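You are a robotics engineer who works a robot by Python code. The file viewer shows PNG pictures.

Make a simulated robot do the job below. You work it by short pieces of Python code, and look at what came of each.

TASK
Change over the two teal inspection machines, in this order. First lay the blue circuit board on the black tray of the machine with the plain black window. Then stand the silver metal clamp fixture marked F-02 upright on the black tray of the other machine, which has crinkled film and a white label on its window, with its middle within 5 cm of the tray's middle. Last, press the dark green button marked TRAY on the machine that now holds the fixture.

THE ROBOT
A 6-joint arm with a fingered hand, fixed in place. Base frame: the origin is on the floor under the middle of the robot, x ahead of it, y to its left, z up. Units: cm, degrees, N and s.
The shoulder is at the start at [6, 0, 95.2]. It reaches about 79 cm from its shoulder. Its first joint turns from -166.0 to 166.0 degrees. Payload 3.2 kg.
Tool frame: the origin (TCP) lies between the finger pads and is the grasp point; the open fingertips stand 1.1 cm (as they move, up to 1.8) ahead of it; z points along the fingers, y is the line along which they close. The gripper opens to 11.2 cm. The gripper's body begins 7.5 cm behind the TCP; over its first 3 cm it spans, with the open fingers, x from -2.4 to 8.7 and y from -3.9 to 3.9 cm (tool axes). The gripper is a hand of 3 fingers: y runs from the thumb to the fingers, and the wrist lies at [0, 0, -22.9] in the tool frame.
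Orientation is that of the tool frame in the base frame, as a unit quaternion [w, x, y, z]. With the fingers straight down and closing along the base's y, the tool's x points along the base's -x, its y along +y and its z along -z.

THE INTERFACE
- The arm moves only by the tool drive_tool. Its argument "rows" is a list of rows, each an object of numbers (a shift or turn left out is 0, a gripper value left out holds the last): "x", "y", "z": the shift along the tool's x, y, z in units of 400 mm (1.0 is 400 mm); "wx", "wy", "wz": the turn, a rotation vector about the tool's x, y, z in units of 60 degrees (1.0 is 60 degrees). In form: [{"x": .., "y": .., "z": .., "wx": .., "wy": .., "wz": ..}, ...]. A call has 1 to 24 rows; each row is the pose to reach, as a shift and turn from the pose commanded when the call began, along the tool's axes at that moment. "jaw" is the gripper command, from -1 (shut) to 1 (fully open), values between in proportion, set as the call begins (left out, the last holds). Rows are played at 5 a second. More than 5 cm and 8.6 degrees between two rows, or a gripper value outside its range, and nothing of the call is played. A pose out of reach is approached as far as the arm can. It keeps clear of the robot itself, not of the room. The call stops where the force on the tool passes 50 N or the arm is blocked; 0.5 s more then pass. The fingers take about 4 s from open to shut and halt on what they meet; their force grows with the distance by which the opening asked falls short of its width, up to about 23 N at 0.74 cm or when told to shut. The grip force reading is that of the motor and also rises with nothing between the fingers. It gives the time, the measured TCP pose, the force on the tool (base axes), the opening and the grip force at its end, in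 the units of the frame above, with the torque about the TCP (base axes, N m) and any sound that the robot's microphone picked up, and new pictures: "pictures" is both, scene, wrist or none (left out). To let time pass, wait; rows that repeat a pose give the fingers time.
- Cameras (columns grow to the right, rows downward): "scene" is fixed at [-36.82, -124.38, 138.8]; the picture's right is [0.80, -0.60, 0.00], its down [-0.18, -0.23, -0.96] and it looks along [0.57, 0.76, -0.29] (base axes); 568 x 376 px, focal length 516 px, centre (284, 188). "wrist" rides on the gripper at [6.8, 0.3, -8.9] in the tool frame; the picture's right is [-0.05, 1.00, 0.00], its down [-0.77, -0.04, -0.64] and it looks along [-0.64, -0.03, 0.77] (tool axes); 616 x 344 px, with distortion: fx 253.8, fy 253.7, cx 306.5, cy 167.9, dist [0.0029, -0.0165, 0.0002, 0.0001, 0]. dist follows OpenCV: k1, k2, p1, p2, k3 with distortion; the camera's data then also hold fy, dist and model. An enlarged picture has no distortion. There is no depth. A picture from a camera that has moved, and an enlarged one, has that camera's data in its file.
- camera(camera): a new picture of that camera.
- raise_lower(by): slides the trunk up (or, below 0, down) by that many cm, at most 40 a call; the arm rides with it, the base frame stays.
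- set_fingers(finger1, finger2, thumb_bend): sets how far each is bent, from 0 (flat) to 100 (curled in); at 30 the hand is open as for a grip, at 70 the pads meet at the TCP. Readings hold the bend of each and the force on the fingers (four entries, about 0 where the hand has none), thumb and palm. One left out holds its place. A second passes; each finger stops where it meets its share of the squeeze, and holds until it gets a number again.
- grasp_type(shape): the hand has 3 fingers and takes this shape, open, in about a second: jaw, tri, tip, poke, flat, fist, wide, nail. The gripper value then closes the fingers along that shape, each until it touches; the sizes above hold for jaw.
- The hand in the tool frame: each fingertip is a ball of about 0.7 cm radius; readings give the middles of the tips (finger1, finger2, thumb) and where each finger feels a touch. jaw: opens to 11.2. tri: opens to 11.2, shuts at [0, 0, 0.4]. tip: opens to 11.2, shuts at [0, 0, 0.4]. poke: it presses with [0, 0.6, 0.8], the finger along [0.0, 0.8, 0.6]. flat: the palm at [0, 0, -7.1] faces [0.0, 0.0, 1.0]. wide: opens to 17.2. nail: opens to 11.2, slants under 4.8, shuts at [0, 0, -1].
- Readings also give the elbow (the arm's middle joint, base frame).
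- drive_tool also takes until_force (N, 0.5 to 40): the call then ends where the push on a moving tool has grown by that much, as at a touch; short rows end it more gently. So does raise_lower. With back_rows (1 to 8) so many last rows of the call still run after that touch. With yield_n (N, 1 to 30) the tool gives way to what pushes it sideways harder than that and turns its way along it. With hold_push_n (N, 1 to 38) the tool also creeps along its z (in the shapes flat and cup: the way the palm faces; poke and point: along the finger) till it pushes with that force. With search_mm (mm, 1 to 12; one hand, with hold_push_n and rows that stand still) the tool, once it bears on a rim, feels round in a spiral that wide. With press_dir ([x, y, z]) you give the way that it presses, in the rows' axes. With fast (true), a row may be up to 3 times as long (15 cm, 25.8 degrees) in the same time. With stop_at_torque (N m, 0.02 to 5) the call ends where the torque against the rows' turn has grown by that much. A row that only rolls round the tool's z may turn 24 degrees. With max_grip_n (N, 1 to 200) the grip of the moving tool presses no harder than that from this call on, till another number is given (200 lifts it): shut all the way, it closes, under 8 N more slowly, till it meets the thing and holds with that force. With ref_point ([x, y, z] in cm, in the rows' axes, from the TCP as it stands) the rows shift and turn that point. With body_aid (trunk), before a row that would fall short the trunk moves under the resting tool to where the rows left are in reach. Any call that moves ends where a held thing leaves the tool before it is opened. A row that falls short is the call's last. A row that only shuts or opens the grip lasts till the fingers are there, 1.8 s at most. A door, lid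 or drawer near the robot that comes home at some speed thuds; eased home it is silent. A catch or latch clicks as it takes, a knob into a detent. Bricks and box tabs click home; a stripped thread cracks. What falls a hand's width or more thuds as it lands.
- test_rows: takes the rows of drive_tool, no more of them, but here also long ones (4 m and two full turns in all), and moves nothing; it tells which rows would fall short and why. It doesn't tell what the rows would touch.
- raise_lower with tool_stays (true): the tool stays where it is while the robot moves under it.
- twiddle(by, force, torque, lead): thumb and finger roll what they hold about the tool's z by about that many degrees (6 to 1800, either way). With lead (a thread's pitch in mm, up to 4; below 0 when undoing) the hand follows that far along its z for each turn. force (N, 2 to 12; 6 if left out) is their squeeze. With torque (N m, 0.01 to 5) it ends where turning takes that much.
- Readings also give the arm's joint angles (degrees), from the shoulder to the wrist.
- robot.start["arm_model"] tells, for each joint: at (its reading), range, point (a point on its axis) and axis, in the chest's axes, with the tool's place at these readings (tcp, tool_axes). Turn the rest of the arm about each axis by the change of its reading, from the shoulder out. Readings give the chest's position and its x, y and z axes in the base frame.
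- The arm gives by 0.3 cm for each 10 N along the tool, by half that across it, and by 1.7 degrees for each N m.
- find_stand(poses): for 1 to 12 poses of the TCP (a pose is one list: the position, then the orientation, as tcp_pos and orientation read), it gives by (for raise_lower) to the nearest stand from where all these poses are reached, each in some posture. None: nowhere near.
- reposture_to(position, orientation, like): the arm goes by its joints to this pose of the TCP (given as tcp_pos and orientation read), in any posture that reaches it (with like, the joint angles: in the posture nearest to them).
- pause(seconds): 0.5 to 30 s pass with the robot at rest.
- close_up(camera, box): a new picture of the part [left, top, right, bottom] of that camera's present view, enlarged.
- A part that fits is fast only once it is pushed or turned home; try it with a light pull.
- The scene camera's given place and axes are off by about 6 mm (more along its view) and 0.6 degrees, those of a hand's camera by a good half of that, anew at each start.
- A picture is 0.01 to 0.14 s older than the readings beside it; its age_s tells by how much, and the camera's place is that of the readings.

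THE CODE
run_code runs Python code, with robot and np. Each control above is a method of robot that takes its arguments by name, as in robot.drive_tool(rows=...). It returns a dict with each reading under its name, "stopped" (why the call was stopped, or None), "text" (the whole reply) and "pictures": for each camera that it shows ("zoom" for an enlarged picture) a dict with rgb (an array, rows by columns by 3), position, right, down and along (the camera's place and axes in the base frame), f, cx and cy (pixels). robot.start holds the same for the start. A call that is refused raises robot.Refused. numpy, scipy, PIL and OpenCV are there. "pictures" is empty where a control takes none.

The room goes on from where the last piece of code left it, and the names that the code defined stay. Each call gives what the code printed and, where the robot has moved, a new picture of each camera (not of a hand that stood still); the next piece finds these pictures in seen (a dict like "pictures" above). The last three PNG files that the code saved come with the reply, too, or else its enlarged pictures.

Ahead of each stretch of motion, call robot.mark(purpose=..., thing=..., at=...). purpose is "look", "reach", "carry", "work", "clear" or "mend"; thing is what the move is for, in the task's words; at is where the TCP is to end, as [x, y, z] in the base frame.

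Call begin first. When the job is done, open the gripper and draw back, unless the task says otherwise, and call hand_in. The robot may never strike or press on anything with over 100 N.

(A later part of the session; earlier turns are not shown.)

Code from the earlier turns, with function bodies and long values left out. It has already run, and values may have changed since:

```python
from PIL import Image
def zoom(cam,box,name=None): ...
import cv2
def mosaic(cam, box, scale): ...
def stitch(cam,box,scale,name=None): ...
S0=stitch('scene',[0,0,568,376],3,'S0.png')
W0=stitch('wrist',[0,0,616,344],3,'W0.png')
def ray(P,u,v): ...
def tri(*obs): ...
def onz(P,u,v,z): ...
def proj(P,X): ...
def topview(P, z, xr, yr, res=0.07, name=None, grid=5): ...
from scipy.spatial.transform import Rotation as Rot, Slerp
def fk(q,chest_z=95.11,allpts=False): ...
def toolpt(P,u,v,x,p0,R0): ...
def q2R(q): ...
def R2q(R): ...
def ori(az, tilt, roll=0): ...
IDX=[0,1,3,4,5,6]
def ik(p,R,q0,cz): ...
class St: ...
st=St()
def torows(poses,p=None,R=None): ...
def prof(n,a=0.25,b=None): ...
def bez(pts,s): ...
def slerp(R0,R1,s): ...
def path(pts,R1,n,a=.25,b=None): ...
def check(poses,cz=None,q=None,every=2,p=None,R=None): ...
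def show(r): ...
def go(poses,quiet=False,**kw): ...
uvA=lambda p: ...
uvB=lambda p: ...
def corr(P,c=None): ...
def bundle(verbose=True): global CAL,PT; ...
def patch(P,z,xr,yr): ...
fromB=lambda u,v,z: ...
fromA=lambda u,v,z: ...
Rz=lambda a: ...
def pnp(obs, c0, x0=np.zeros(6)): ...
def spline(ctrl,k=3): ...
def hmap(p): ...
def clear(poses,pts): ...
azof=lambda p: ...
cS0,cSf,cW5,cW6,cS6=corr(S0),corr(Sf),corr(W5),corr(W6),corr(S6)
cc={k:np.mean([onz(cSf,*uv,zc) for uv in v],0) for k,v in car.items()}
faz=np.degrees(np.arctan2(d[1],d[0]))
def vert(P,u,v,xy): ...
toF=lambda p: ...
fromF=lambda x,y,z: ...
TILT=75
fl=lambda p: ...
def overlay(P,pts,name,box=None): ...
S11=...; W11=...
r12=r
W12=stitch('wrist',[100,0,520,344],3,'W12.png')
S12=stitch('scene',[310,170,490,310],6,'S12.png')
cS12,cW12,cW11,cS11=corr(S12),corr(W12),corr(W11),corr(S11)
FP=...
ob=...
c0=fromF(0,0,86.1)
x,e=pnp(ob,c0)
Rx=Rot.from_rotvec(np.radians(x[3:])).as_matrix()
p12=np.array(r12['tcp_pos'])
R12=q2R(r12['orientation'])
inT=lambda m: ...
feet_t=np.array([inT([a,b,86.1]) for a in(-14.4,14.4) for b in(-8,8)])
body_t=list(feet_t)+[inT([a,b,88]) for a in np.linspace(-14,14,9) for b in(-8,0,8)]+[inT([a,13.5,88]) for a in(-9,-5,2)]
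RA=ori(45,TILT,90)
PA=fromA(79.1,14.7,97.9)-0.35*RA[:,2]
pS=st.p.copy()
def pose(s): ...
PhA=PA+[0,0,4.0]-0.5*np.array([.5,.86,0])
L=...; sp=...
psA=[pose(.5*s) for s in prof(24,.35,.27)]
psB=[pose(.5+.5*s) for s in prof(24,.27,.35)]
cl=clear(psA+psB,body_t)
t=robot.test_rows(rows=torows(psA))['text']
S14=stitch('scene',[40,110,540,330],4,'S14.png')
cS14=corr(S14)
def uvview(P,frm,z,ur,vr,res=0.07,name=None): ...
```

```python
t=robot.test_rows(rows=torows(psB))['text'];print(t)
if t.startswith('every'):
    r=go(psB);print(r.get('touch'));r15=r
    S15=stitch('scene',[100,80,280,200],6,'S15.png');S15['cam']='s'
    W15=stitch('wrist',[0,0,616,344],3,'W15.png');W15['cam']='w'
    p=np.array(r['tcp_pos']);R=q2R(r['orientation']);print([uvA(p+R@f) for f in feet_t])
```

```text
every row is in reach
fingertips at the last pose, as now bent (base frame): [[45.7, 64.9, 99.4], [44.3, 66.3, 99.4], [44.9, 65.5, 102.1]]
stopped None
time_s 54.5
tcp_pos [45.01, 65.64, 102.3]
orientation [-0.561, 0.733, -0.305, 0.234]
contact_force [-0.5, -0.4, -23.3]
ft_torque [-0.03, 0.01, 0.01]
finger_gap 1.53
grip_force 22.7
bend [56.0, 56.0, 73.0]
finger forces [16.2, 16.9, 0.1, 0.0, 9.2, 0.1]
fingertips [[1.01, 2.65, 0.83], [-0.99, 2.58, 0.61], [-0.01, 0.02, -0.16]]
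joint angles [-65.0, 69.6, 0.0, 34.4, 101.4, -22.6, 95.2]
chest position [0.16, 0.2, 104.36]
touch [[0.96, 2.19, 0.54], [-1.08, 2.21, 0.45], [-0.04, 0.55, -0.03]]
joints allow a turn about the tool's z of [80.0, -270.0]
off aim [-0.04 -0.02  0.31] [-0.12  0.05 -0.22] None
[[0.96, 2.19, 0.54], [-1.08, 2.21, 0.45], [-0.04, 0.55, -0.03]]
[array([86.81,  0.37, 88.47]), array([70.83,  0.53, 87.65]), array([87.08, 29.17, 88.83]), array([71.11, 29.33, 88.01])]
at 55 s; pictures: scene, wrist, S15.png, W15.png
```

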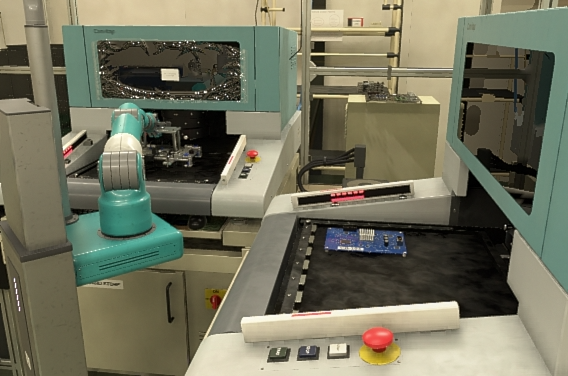

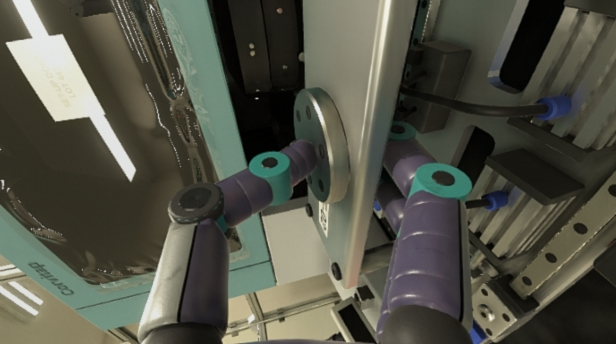

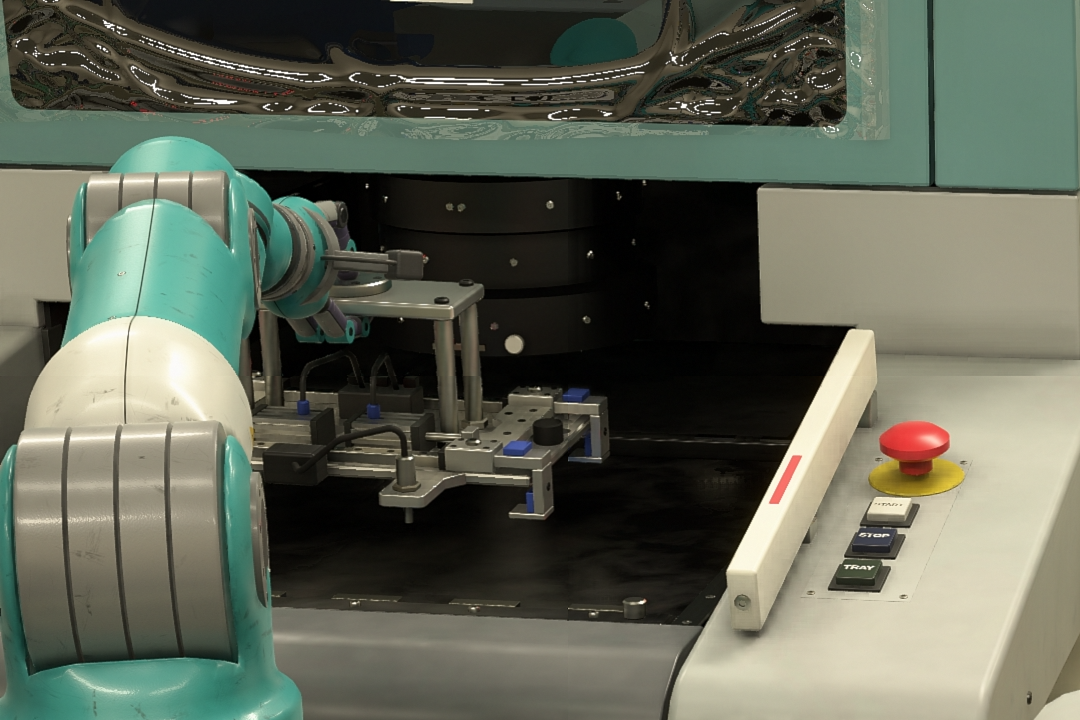

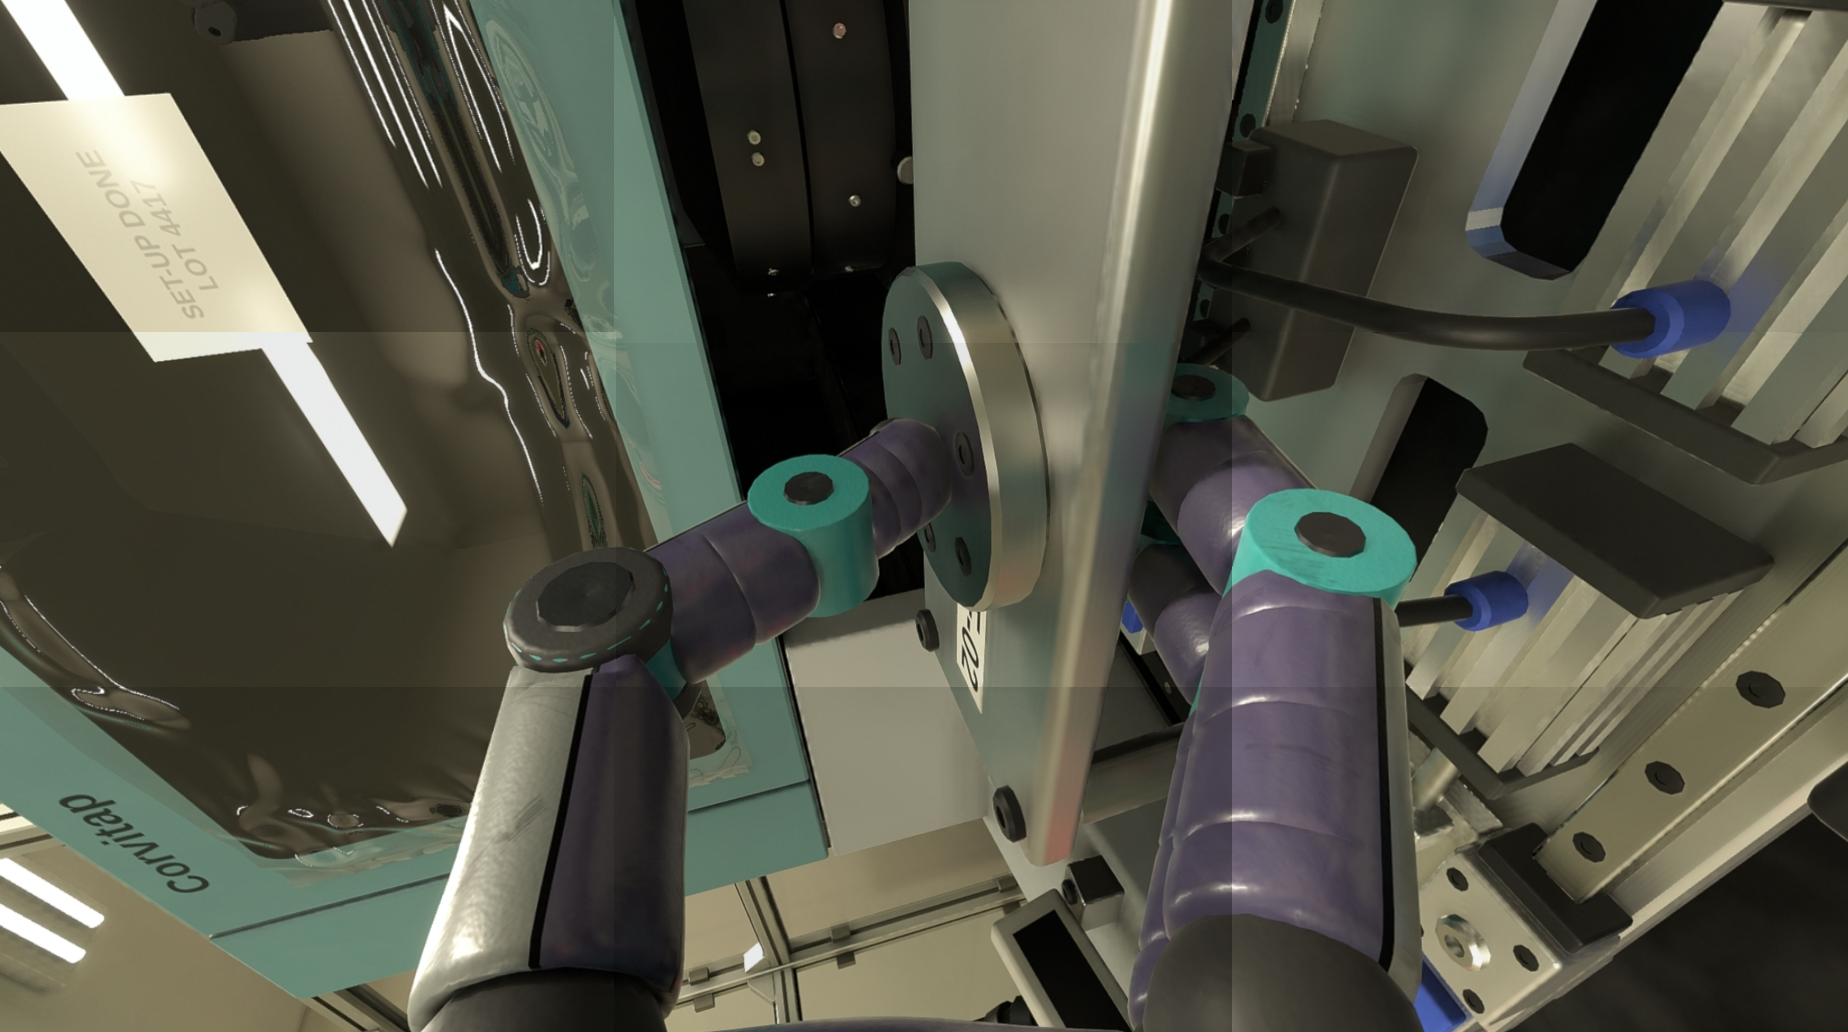

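```python
Pd=np.array([PA[0],PA[1],96.6])+0.1*np.array([.707,.707,0])
ps=path([[Pd[0],Pd[1],100.8],[Pd[0],Pd[1],99],Pd],RA,18,.15,.55);check(ps,every=6)
t=robot.test_rows(rows=torows(ps))['text'];print(t)
if t.startswith('every'):
    robot.mark(purpose='carry',thing='clamp fixture F-02',at=fl(Pd))
    r=go(ps,until_force=22);print(r.get('touch'));r16=r
    S16=stitch('scene',[100,80,280,200],6,'S16.png');S16['cam']='s'
    W16=stitch('wrist',[100,0,520,344],3,'W16.png');W16['cam']='w'
```

```text
0 [ 45.1  65.7 101.9] [-65.  71.  32. 102. -22.  94.] err 0.00 wrist [ 29.4  50.  107.9]
6 [45.3 66.1 99.8] [-65.  76.  26. 105. -22.  91.] err 0.00 wrist [ 29.7  50.4 105.8]
12 [45.4 66.2 97.4] [-65.  79.  25. 100. -22.  96.] err 0.00 wrist [ 29.7  50.5 103.3]
17 [45.4 66.2 96.6] [-65.  80.  25.  98. -22.  98.] err 0.00 wrist [ 29.7  50.5 102.5]
max step cm 0.48 deg 0.00 joint 2.1
every row is in reach
fingertips at the last pose, as now bent (base frame): [[46.1, 65.5, 93.9], [44.6, 66.8, 93.9], [45.2, 66.0, 96.7]]
stopped stopped in row 18: the force on the tool changed by as much as was asked; the commanded pose now lies on the row's line, as far along as the tool got
time_s 59.0
tcp_pos [45.25, 65.98, 97.53]
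orientation [-0.563, 0.732, -0.304, 0.234]
contact_force [1.6, 1.9, -11.4]
ft_torque [0.02, -0.02, -0.01]
finger_gap 1.52
grip_force 23.0
bend [59.0, 59.0, 69.0]
finger forces [13.8, 13.4, 0.0, 0.0, 16.5, 0.0]
fingertips [[1.01, 2.25, 0.55], [-1.06, 2.23, 0.59], [-0.05, -0.34, -0.03]]
joint angles [-64.9, 76.5, 0.0, 30.4, 92.0, -22.5, 104.9]
chest position [0.0, 0.11, 104.21]
touch [[0.95, 1.86, 0.5], [-1.03, 1.81, 0.51], [-0.02, 0.09, 0.04]]
joints allow a turn about the tool's z of [70.0, -280.0]
stopped in row 18 the force on the tool changed by as much as was asked; the commanded pose now lies on the row's line, as far along as the tool got
off aim [-0.12 -0.18  0.93] [ 0.09 -0.11 -0.12] stopped in row 18: the force on the tool changed by as much as was asked; the commanded pose now lies on the row's line, as far along as the tool got
[[0.95, 1.86, 0.5], [-1.03, 1.81, 0.51], [-0.02, 0.09, 0.04]]
at 59 s; pictures: scene, wrist, S16.png, W16.png
```

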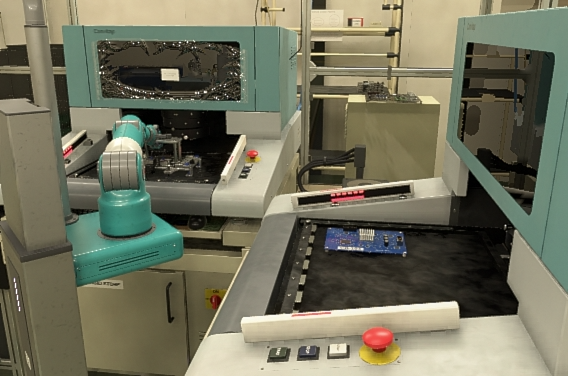

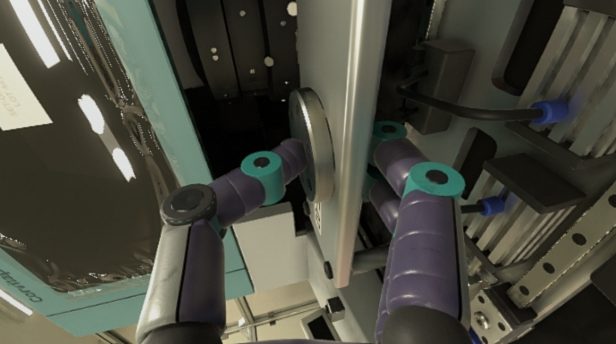

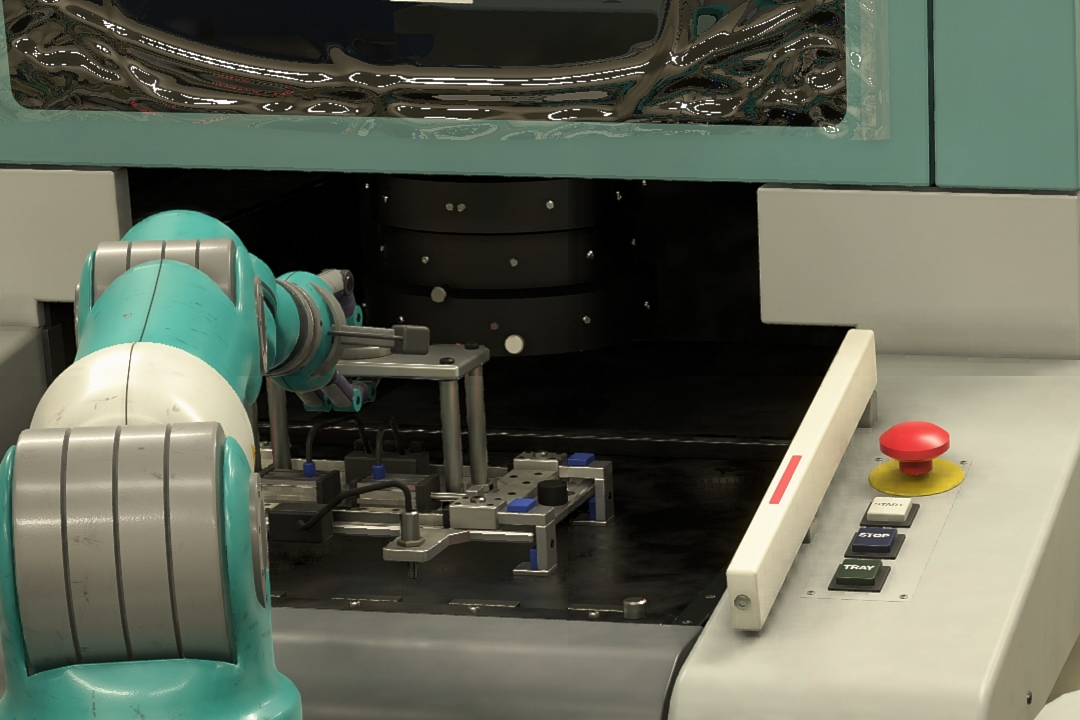

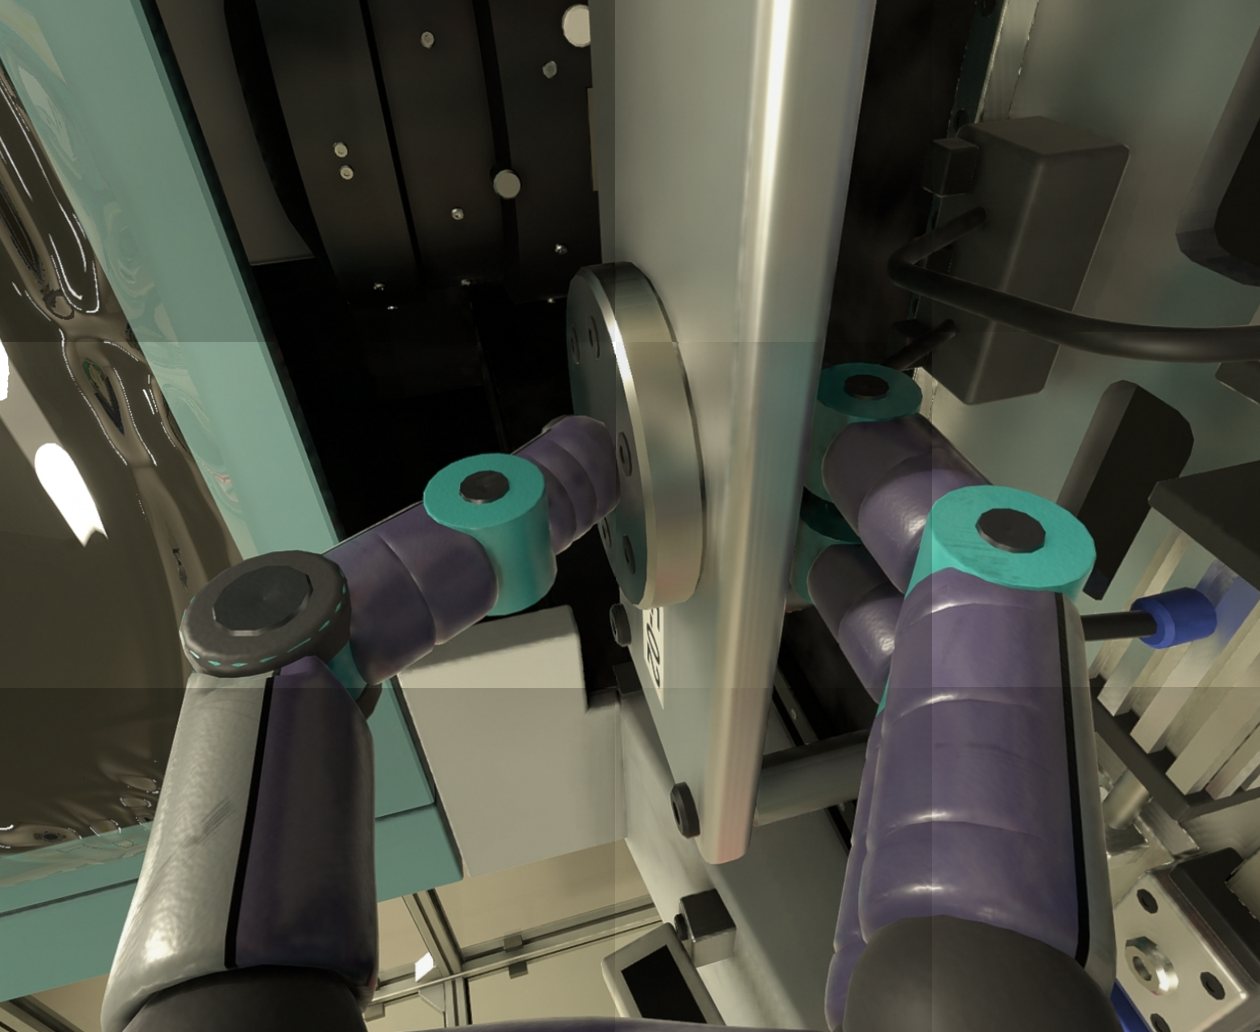

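```python
cS16,cW16=corr(S16),corr(W16)
cW11=corr(W11)
FP['wFL']=onz(cW11,643,822,99.12);
ob=[(cS16,uv,FP[k]) for k,uv in {'tNL':(447,359),'tNR':(472,344)}.items()]+[(cW16,(677,810),FP['tFL']),(cW16,(615,625),FP['tFR']),(cS16,(549,575),fromF(-14.4,7.5,86.1))]
x,e=pnp(ob,c0,np.array([4,128,-2.3,0,0,138.]));print(uvA(c0+x[:3]),Rot.from_rotvec(np.radians(x[3:])).as_matrix()[:,2],e)
err=np.linalg.norm(uvA(c0+x[:3])[:2]-[81.35,15.35]);print('from middle',err)
if err<3:
    Pr=np.array([st.p[0],st.p[1],96.75]);Pout=Pr+fromA(-9.5,-0.5,0.6)
    robot.mark(purpose='clear',thing='clamp fixture F-02',at=fl(Pout))
    ps=path([Pr],RA,5,.2,.5)+[(bez([Pr,Pr+fromA(-6,0,0),Pout],s),RA) for s in prof(10,.45,.3)]
    r=go(ps,jaw=-0.27);r17=r
    S17=stitch('scene',[100,80,280,200],6,'S17.png');S17['cam']='s'
    W17=stitch('wrist',[0,0,616,344],3,'W17.png');W17['cam']='w'
```

```text
[79.48 14.53 83.78] [-0.01  0.    1.  ] 0.04530656645979659
from middle 2.044642033237398
stopped None
time_s 62.9
tcp_pos [39.11, 58.95, 96.97]
orientation [-0.562, 0.734, -0.301, 0.232]
contact_force [-0.4, -0.2, -0.1]
ft_torque [0.03, -0.03, -0.03]
finger_gap 4.03
grip_force 0.1
bend [55.0, 55.0, 56.0]
finger forces [0.0, 0.0, 0.0, 0.1, 0.0, 0.0]
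fingertips [[0.99, 2.82, 0.52], [-0.98, 2.67, 0.48], [-0.07, -2.74, 0.43]]
joint angles [-67.9, 53.6, 0.0, 81.5, 50.4, -41.2, 162.7]
chest position [-0.02, 0.02, 104.25]
joints allow a turn about the tool's z of [10.0, -330.0]
off aim [ 0.22  0.04 -0.38] [-0.14 -0.04  0.31] None
at 63 s; pictures: scene, wrist, S17.png, W17.png
```

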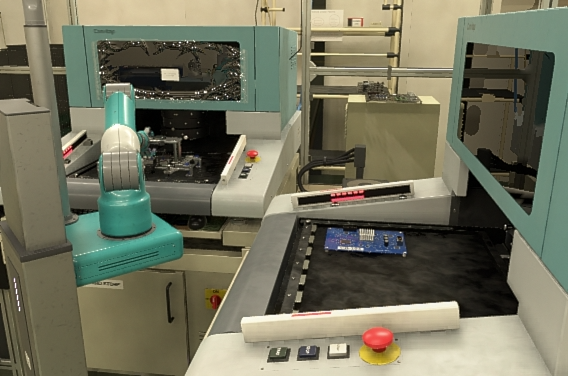

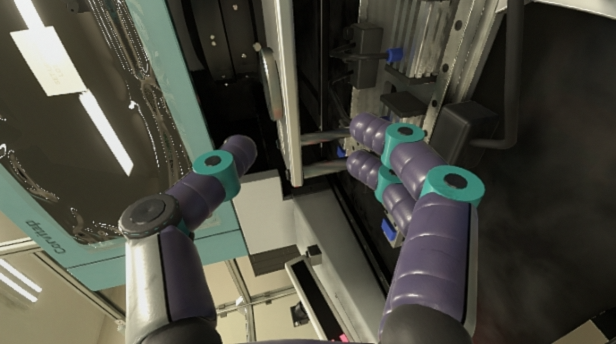

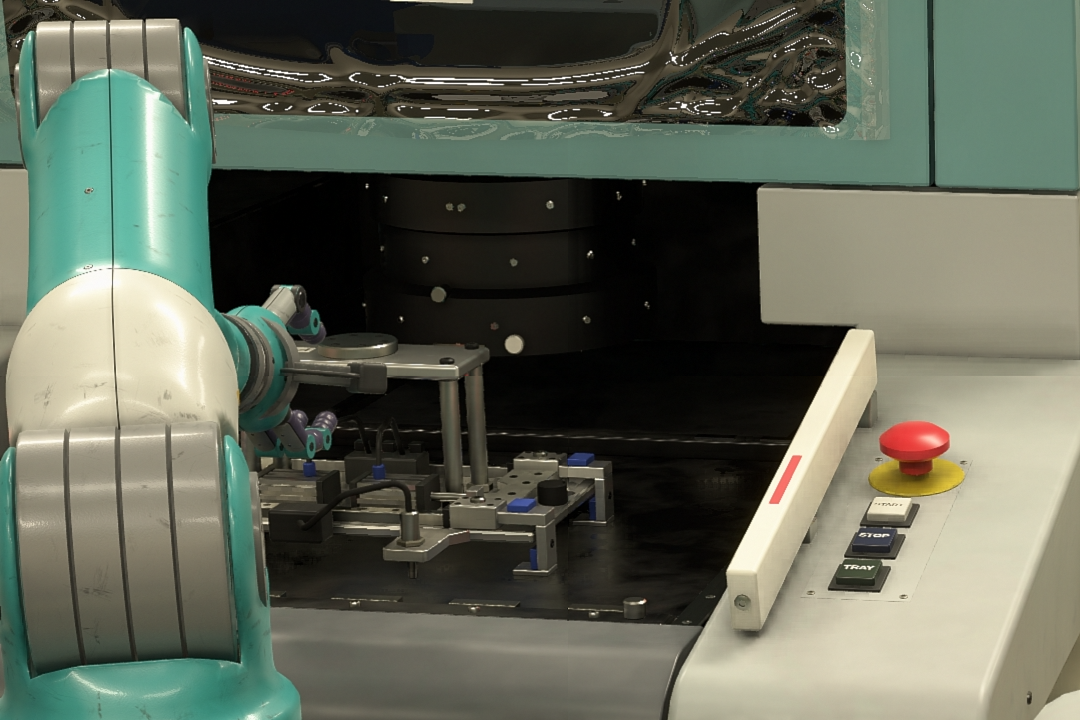

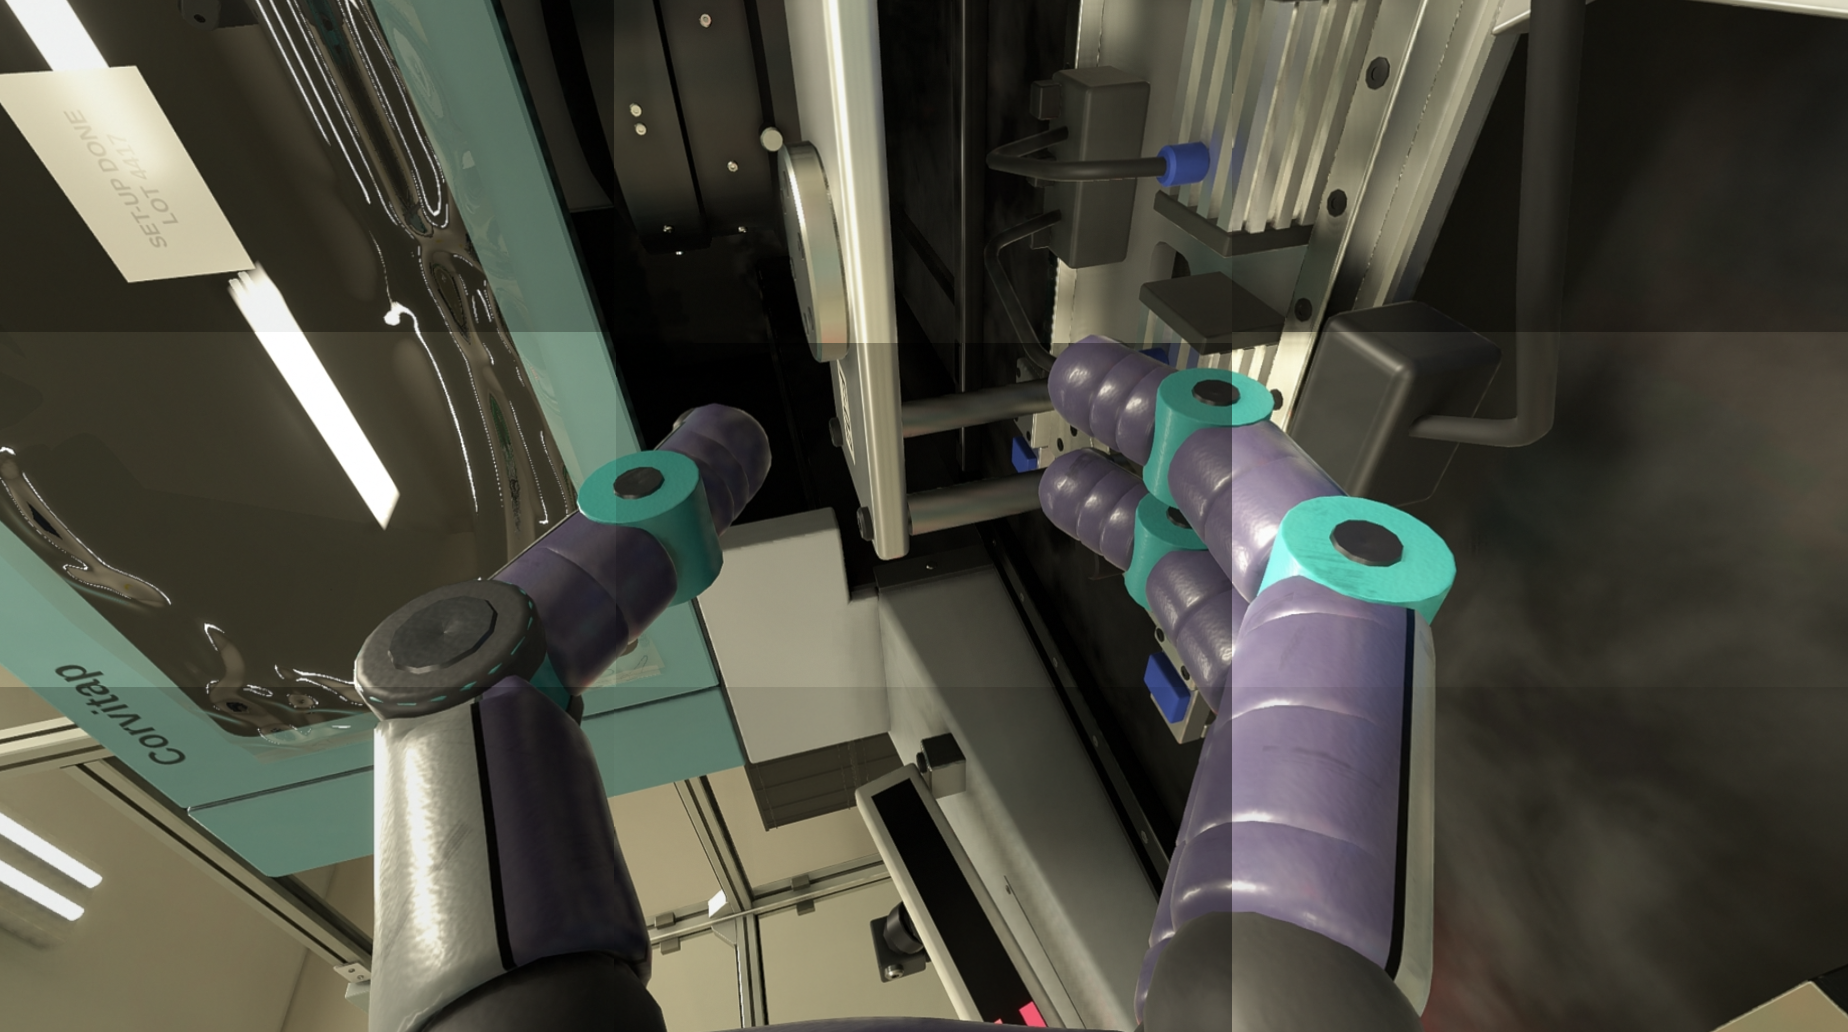

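```python
Sbt=stitch('scene',[225,145,275,190],18,'Sbt.png');Sbt['cam']='s'
Image.fromarray(W0['rgb'][530:700,880:1080]).resize((1000,850),Image.BICUBIC).save('Wbt.png')
B=PT['TRAY'];print(B,uvA(B))
qn=np.array(st.r['joint angles'])
for az in(-40,-20,0,15):
    for t in(20,30,40,50):
        R=ori(az,t,30);o=[]
        for h in(4,-0.5):
            q,e=ik(B+[0,0,h]-0.8*R[:,2],R,[-30,55,0,50,150,-50,0],104.3);o.append((q[IDX].round(0),round(e,2)))
        print(az,t,o)
for roll in(45,60,90):
    R=ori(45,14,roll);print(roll,[ik(B+[0,0,h]-0.8*R[:,2],R,[-25,60,0,40,-10,70,140],104.3) for h in(4,-.5)])
```

```text
[58.69 26.05 88.7 ] [ 59.92 -23.08  88.7 ]
-40 20 [(array([ -34.,   73.,   14.,  194., -105.,   47.]), np.float64(0.61)), (array([ -34.,   77.,   14.,  191., -100.,   46.]), np.float64(0.17))]
-40 30 [(array([-38.,  69.,  26., 179., -96.,  50.]), np.float64(0.0)), (array([-38.,  70.,  34., 174., -86.,  51.]), np.float64(0.0))]
-40 40 [(array([-41.,  65.,  38., 165., -88.,  58.]), np.float64(0.0)), (array([-41.,  68.,  41., 161., -82.,  60.]), np.float64(0.0))]
-40 50 [(array([-44.,  66.,  44., 153., -87.,  67.]), np.float64(0.0)), (array([-44.,  70.,  45., 150., -83.,  70.]), np.float64(0.0))]
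-20 20 [(array([-33.,  60.,  41., 186., -80.,  20.]), np.float64(0.0)), (array([-33.,  62.,  47., 182., -71.,  20.]), np.float64(0.0))]
-20 30 [(array([-36.,  53.,  58., 167., -65.,  28.]), np.float64(0.0)), (array([-36.,  57.,  61., 163., -58.,  30.]), np.float64(0.0))]
-20 40 [(array([-39.,  51.,  68., 148., -57.,  43.]), np.float64(0.0)), (array([-39.,  55.,  70., 142., -52.,  48.]), np.float64(0.0))]
-20 50 [(array([-42.,  50.,  76., 130., -56.,  61.]), np.float64(0.0)), (array([-42.,  56.,  76., 124., -54.,  67.]), np.float64(0.0))]
0 20 [(array([-30.,  53.,  54., 186., -66.,  -7.]), np.float64(0.0)), (array([-30.,  56.,  58., 182., -57.,  -7.]), np.float64(0.0))]
0 30 [(array([-33.,  46.,  71., 167., -46.,   1.]), np.float64(0.0)), (array([-33.,  50.,  74., 161., -39.,   4.]), np.float64(0.0))]
0 40 [(array([-35.,  43.,  84., 138., -33.,  23.]), np.float64(0.0)), (array([-35.,  48.,  85., 126., -29.,  34.]), np.float64(0.0))]
0 50 [(array([-37.,  42.,  93., 101., -32.,  61.]), np.float64(0.0)), (array([-37.,  48.,  93.,  89., -32.,  74.]), np.float64(0.0))]
15 20 [(array([-28.,  51.,  58., 190., -60., -28.]), np.float64(0.0)), (array([-28.,  54.,  62., 187., -52., -29.]), np.float64(0.0))]
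15 30 [(array([-29.,  44.,  76., 176., -37., -27.]), np.float64(0.0)), (array([-29.,  48.,  79., 171., -29., -25.]), np.float64(0.0))]
15 40 [(array([-30.,  40.,  89., 144., -17.,  -5.]), np.float64(0.0)), (array([-30.,  45.,  91., 120., -13.,  17.]), np.float64(0.0))]
15 50 [(array([-31.,  39.,  99.,  65., -17.,  75.]), np.float64(0.0)), (array([-31.,  45., 100.,  48., -21.,  94.]), np.float64(0.0))]
45 [(array([-24.36,  58.81,   0.  ,  40.84, -17.32,  79.58,  90.26]), np.float64(3.5996068795987086e-06)), (array([-24.36,  60.69,   0.  ,  46.86, -13.58,  69.86,  92.77]), np.float64(2.122056911387457e-06))]
60 [(array([-24.37,  58.82,   0.  ,  40.83, -17.32,  79.59, 105.26]), np.float64(2.839536978837798e-06)), (array([-24.36,  60.69,   0.  ,  46.85, -13.58,  69.87, 107.78]), np.float64(1.3837490197756618e-06))]
90 [(array([-24.37,  58.83,   0.  ,  40.79, -17.33,  79.61, 135.26]), np.float64(1.5066035634703915e-06)), (array([-24.37,  60.71,   0.  ,  46.82, -13.59,  69.89, 137.77]), np.float64(5.423476473123872e-07))]
at 63 s; pictures: Sbt.png, Wbt.png
```

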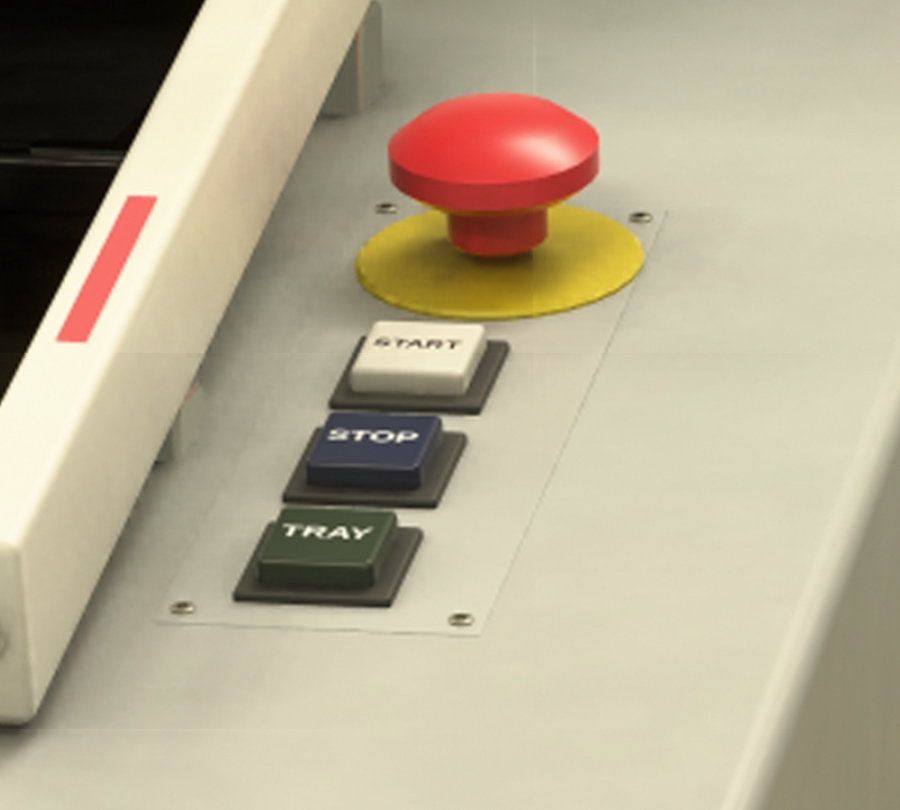

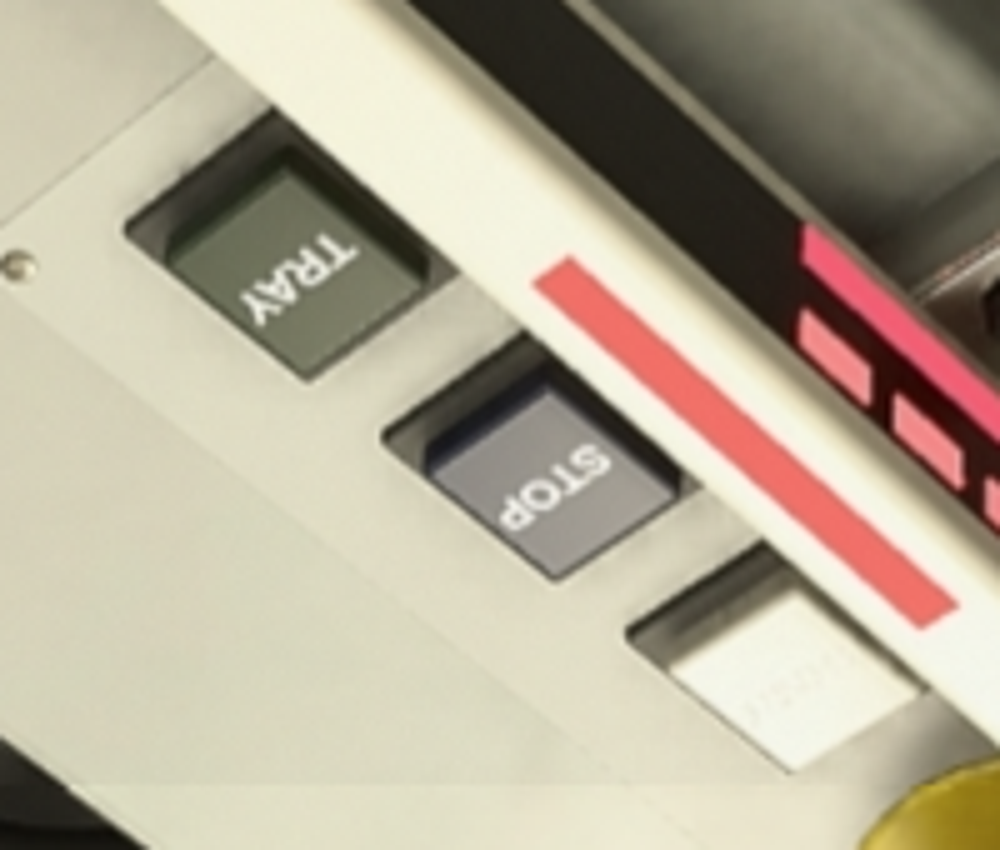

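```python
cSbt,cW0=corr(Sbt),corr(W0)
cs=[tri((cSbt,*a),(cW0,880+b[0]/5,530+b[1]/5)) for a,b in[((259,562),(287,165)),((376,566),(168,262)),((397,511),(308,378)),((281,507),(425,282))]]
B=np.mean([c[0] for c in cs],0);print([(uvA(c[0]),c[1]) for c in cs],B,uvA(B))
nB=np.array([-np.sin(np.radians(9.8))*.7071,-np.sin(np.radians(9.8))*.7071,np.cos(np.radians(9.8))])
RB=ori(45,13,90);tipT=np.array([0,0.3,1.0])
PhB=B+4.5*nB-RB@tipT
qB,e=ik(PhB,RB,[-25,60,0,40,-10,70,140],104.3);print(qB,e)
hand=[np.array(v) for v in[[x,y,z] for x in(-2.4,2.4) for y,z in((-3.9,-3),(5.7,-3),(0,1.1),(3.5,1.1),(-3.5,1.1))]+[[8.7,0,-7.5],[-5,0,-7.5]]]
def jpath(qa,qb): return [fk(qa+(qb-qa)*s,104.3) for s in np.linspace(0,1,11)]
jp=jpath(qn,qB);print([uvA(P).round(0) for P,R in jp],clear(jp,hand))
Pm=fromA(66,6,106);Rm=ori(38,62,90)
psm=path([fromA(68,13,102),Pm],Rm,7,.3,.3);qm=check(psm);print(clear(psm,hand))
jp=jpath(qm,qB);print([uvA(P).round(0) for P,R in jp],clear(jp,hand))
```

```text
[(array([ 58.92, -22.05,  88.37]), [0.0, 0.0]), (array([ 59.02, -24.37,  88.34]), [0.02, 0.02]), (array([ 61.43, -24.31,  88.82]), [0.01, 0.01]), (array([ 61.26, -21.99,  88.86]), [0.02, 0.02])] [58.93 26.15 88.6 ] [ 60.16 -23.18  88.6 ]
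[-24.31  59.42   0.    38.1  -19.19  83.41 134.14] 2.7035508597387855e-06
[array([69., 14., 97.]), array([71., 12., 96.]), array([72., 10., 96.]), array([73.,  7., 95.]), array([73.,  4., 94.]), array([72., -0., 94.]), array([71., -5., 93.]), array([69., -9., 93.]), array([ 66., -14.,  93.]), array([ 63., -19.,  93.]), array([ 59., -23.,  94.])] [ 8.5  8.1  7.8  7.5  6.9  6.5  6.3  3.6 -2.  -0.7  1. ]
0 [38.9 58.7 97.8] [-68.  52.  82.  53. -40. 160.] err 0.00 wrist [ 23.2  43.2 104. ]
2 [ 39.4  56.9 100.9] [-68.  45.  83.  65. -33. 145.] err 0.00 wrist [ 23.5  42.4 108.8]
4 [ 41.2  53.2 104.4] [-64.  38.  85.  84. -27. 122.] err 0.00 wrist [ 25.2  40.1 114.3]
6 [ 42.4  50.9 106. ] [-62.  34.  86.  96. -24. 108.] err 0.00 wrist [ 26.5  38.5 116.8]
max step cm 2.83 deg 3.01 joint 12.5
[ 9.3 10.8 12.8 14.8 14.1 15.4 15.9]
[array([ 66.,   6., 106.]), array([ 69.,   6., 107.]), array([ 70.,   6., 107.]), array([ 72.,   5., 107.]), array([ 72.,   3., 106.]), array([ 71.,   1., 104.]), array([ 70.,  -3., 102.]), array([69., -7., 99.]), array([ 66., -12.,  97.]), array([ 63., -18.,  95.]), array([ 59., -23.,  94.])] [15.9 19.3 19.5 19.1 18.1 16.3 14.3 11.4  5.1  0.9  1. ]
at 63 s; pictures: none, as the robot has not moved
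```

```python
PhB=B+6*nB-RB@tipT
qB,e=ik(PhB,RB,[-25,60,0,40,-10,70,140],104.3);print(qB,e)
for Pm,Rm in[(fromA(62,-10,104),ori(30,48,90)),(fromA(61,-13,103),ori(27,46,90))]:
    psm=path([fromA(68,12,103),fromA(65,0,105),Pm],Rm,12,.3,.25);qm=check(psm,every=3);print(clear(psm,hand))
    jp=jpath(qm,qB);print(np.array([uvA(P).round(0) for P,R in jp]).T,clear(jp,hand))
print(robot.test_rows(rows=torows(psm))['text'])
```

```text
[-24.21  58.39   0.    36.98 -20.26  86.15 133.19] 3.405733723622618e-06
0 [38.9 58.8 97.6] [-68.  53.  82.  52. -41. 161.] err 0.00 wrist [ 23.3  43.2 103.7]
3 [ 40.4  55.7 100.9] [-66.  44.  84.  66. -31. 143.] err 0.00 wrist [ 24.5  41.6 109.5]
6 [ 44.7  47.9 103.7] [-58.  34.  89.  95. -21. 108.] err 0.00 wrist [ 29.   36.3 115.6]
9 [ 49.8  38.9 104.2] [-46.  28.  91. 140. -19.  58.] err 0.00 wrist [ 34.8  29.8 118.9]
11 [ 50.9  36.8 104. ] [-43.  28.  91. 150. -20.  48.] err 0.00 wrist [ 36.2  28.3 119.3]
max step cm 3.69 deg 3.54 joint 18.6
[ 9.1 10.  11.3 12.9 11.7 12.9 13.8 14.6 14.3 14.3 14.2 14.2]
[[ 62.  66.  70.  71.  72.  72.  71.  69.  66.  63.  59.]
 [-10. -11. -10.  -9.  -8.  -7.  -8.  -9. -13. -18. -23.]
 [104. 108. 110. 112. 112. 110. 107. 104. 100.  97.  96.]] [14.2 17.4 19.7 21.4 21.  19.6 17.4 13.9  7.1  2.9  2.6]
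0 [38.9 58.8 97.6] [-68.  53.  82.  53. -41. 161.] err 0.00 wrist [ 23.2  43.3 103.7]
3 [ 40.4  55.7 100.9] [-66.  44.  84.  69. -31. 141.] err 0.00 wrist [ 24.4  41.8 109.6]
6 [ 45.   47.3 103.5] [-57.  34.  89. 101. -22. 104.] err 0.00 wrist [ 29.1  36.2 115.7]
9 [ 50.9  36.7 103.4] [-44.  28.  92. 144. -20.  56.] err 0.00 wrist [ 35.9  28.5 118.7]
11 [ 52.3  33.9 103. ] [-40.  28.  92. 153. -21.  45.] err 0.00 wrist [ 37.6  26.5 118.9]
max step cm 4.33 deg 3.91 joint 17.6
[ 9.1 10.  11.3 13.  11.7 12.9 13.7 14.3 13.7 13.5 13.3 11.6]
[[ 61.  66.  69.  71.  72.  72.  71.  69.  66.  63.  59.]
 [-13. -14. -13. -12. -10.  -9.  -9. -10. -13. -18. -23.]
 [103. 107. 110. 111. 112. 110. 108. 104. 100.  97.  96.]] [11.7 14.1 16.2 20.5 20.7 19.5 17.4 12.3  7.1  2.8  2.6]
every row is in reach
fingertips at the last pose, as now bent (base frame): [[51.5, 32.5, 100.3], [50.6, 34.3, 100.4], [54.5, 35.2, 104.4]]
at 63 s; pictures: scene, wrist
```

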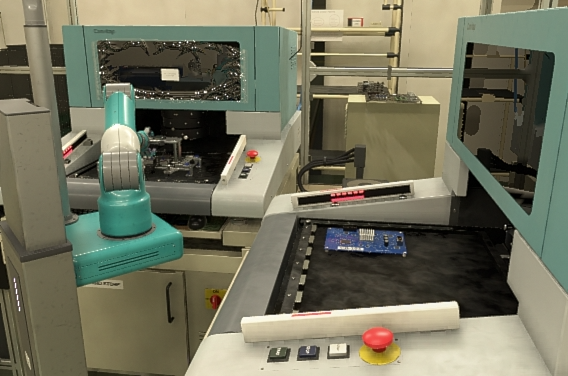

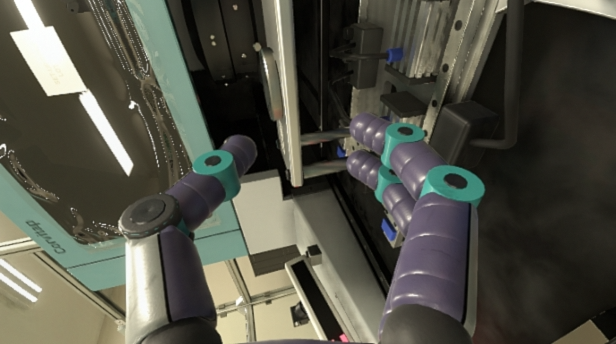

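```python
PhB=B+7*nB-RB@tipT
qB,e=ik(PhB,RB,[-25,60,0,40,-10,70,140],104.3);print(qB,e)
for Pm,Rm in[(fromA(65,6,103),ori(48,66,90)),(fromA(65,3,103),ori(48,60,90)),(fromA(65,0,103),ori(46,57,90))]:
    psm=path([fromA(67.5,12,101.5),Pm],Rm,8,.3,.25);qm=check(psm,every=2);print(clear(psm,hand))
    jp=jpath(qm,qB);print(np.array([uvA(P).round(0) for P,R in jp]).T,clear(jp,hand))
```

```text
[-24.14  57.84   0.    35.96 -21.07  88.17 132.48] 4.044889670061237e-06
0 [38.9 58.7 97.6] [-68.  52.  82.  51. -41. 162.] err 0.00 wrist [ 23.3  43.1 103.7]
2 [39.3 56.9 99.7] [-66.  47.  87.  49. -36. 160.] err 0.00 wrist [ 24.1  41.3 106.7]
4 [ 40.3  54.  101.7] [-63.  40.  93.  44. -29. 159.] err 0.00 wrist [ 25.7  38.3 109.8]
6 [ 41.5  50.7 102.9] [-59.  34.  97.  36. -23. 162.] err 0.00 wrist [ 27.4  35.2 112. ]
7 [ 41.7  50.2 103. ] [-58.  33.  98.  34. -22. 163.] err 0.00 wrist [ 27.7  34.7 112.3]
max step cm 2.04 deg 1.64 joint 4.4
[ 9.1 10.1 11.4 12.6 10.9 11.8 12.3 12.5]
[[ 65.  66.  67.  68.  68.  68.  67.  66.  64.  62.  59.]
 [  6.   5.   3.   0.  -3.  -6.  -9. -13. -16. -20. -23.]
 [103. 102. 101. 100.  99.  98.  97.  97.  97.  96.  97.]] [12.6 11.9 11.3 10.8 10.5 10.2  8.2  5.5  2.2  2.8  3.6]
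0 [38.9 58.7 97.6] [-68.  52.  82.  52. -40. 161.] err 0.00 wrist [ 23.3  43.1 103.8]
2 [39.5 56.7 99.7] [-66.  46.  86.  51. -33. 156.] err 0.00 wrist [ 24.5  41.2 107.4]
4 [ 41.2  53.  101.7] [-61.  38.  91.  48. -22. 150.] err 0.00 wrist [ 27.   37.9 111.3]
6 [ 43.5  48.8 102.9] [-55.  33.  95.  40. -11. 150.] err 0.00 wrist [ 30.1  34.  114.1]
7 [ 43.8  48.1 103. ] [-54.  32.  95.  37. -10. 151.] err 0.00 wrist [ 30.6  33.3 114.4]
max step cm 2.72 deg 2.64 joint 5.8
[ 9.2 10.1 11.5 12.8 11.2 12.2 12.9 13.1]
[[ 65.  66.  67.  67.  67.  67.  66.  65.  63.  61.  59.]
 [  3.   2.   0.  -2.  -4.  -7. -10. -13. -17. -20. -23.]
 [103. 102. 101. 101. 100.  99.  98.  98.  97.  97.  97.]] [13.1 12.7 12.3 11.9 11.5 11.2  8.8  5.9  2.7  3.   3.6]
0 [38.9 58.7 97.6] [-68.  52.  82.  52. -40. 161.] err 0.00 wrist [ 23.3  43.1 103.8]
2 [39.7 56.5 99.7] [-66.  46.  86.  54. -31. 153.] err 0.00 wrist [ 24.6  41.3 107.7]
4 [ 42.1  52.1 101.7] [-60.  38.  90.  55. -19. 142.] err 0.00 wrist [ 27.8  37.5 112. ]
6 [ 45.4  46.8 102.9] [-52.  32.  93.  60.  -7. 127.] err 0.00 wrist [ 31.9  32.9 115.1]
7 [ 46.  46. 103.] [-50.  32.  93.  64.  -5. 121.] err 0.00 wrist [ 32.6  32.1 115.5]
max step cm 3.44 deg 3.11 joint 8.9
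[ 9.2 10.2 11.6 12.9 11.4 12.5 13.1 13.4]
[[ 65.  66.  67.  68.  68.  67.  66.  65.  64.  61.  59.]
 [ -0.   0.  -0.  -2.  -3.  -6.  -8. -12. -15. -19. -23.]
 [103. 103. 103. 102. 102. 101. 100.  99.  98.  97.  97.]] [13.4 13.5 13.7 13.5 13.1 12.3 11.9  9.1  3.   3.1  3.6]
at 63 s; pictures: none, as the robot has not moved
```

```python
PhB=B+7.5*nB-RB@tipT
qB,e=ik(PhB,RB,[-25,60,0,40,-10,70,140],104.3)
Pm,Rm=fromA(65,3,104),ori(47,62,90)
psm=path([fromA(67.5,12,102),Pm],Rm,8,.3,.25);qm=check(psm,every=7);print(clear(jpath(qm,qB),hand))
robot.mark(purpose='reach',thing='dark green TRAY button',at=fl(B-RB@tipT))
r=go(psm,quiet=True)
if not r['stopped']:
    r=robot.grasp_type(shape='poke');show(r)
    r=robot.reposture_to(position=fl(PhB),orientation=R2q(RB),like=fl(qB));show(r);st.r=r;r18=r
    st.p,st.R=PhB.copy(),RB.copy()
    W18=stitch('wrist',[0,0,616,344],3,'W18.png');W18['cam']='w'
    S18=stitch('scene',[110,80,290,200],6,'S18.png');S18['cam']='s'
```

```text
0 [38.9 58.7 97.7] [-68.  52.  82.  52. -41. 161.] err 0.00 wrist [ 23.3  43.1 103.8]
7 [ 43.8  48.1 104. ] [-54.  31.  96.  39. -13. 151.] err 0.00 wrist [ 30.1  33.3 114.8]
max step cm 2.77 deg 2.27 joint 5.4
[13.9 13.5 13.  12.6 12.1 11.8  9.5  6.7  3.2  3.5  4.1]
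off aim [ 0.17  0.29 -0.28] [-0.01 -0.16  0.22] None
stopped None
time_s 66.5
tcp_pos [43.99, 48.4, 103.69]
orientation [-0.48, 0.798, -0.313, 0.19]
contact_force [0.9, 0.1, -0.1]
ft_torque [0.0, -0.01, 0.0]
finger_gap 0.0
grip_force 0.2
bend [73.0, 74.0, 100.0]
finger forces [0.1, 0.0, 0.1, 0.1, 0.0, 0.0]
fingertips [[1.02, 1.25, -1.61], [-0.96, 1.19, -1.63], [0.06, 2.29, -1.21]]
joint angles [-54.2, 32.0, 0.0, 95.3, 38.0, -12.8, 152.2]
chest position [-0.02, -0.0, 104.25]
stopped None
time_s 68.8
tcp_pos [58.13, 25.17, 97.0]
orientation [-0.104, 0.918, -0.38, 0.043]
contact_force [-0.4, -0.1, -1.1]
ft_torque [-0.02, 0.0, 0.02]
finger_gap 0.0
grip_force 0.0
bend [81.0, 81.0, 34.0]
finger forces [0.1, 0.0, 0.0, 0.0, 0.1, 0.1]
fingertips [[1.1, 0.92, -2.77], [-1.08, 0.83, -2.73], [-0.02, -0.04, 0.35]]
joint angles [-24.0, 58.0, 0.0, 34.4, -21.8, 90.0, 131.7]
chest position [-0.03, -0.0, 104.25]
at 69 s; pictures: scene, wrist, W18.png, S18.png
```

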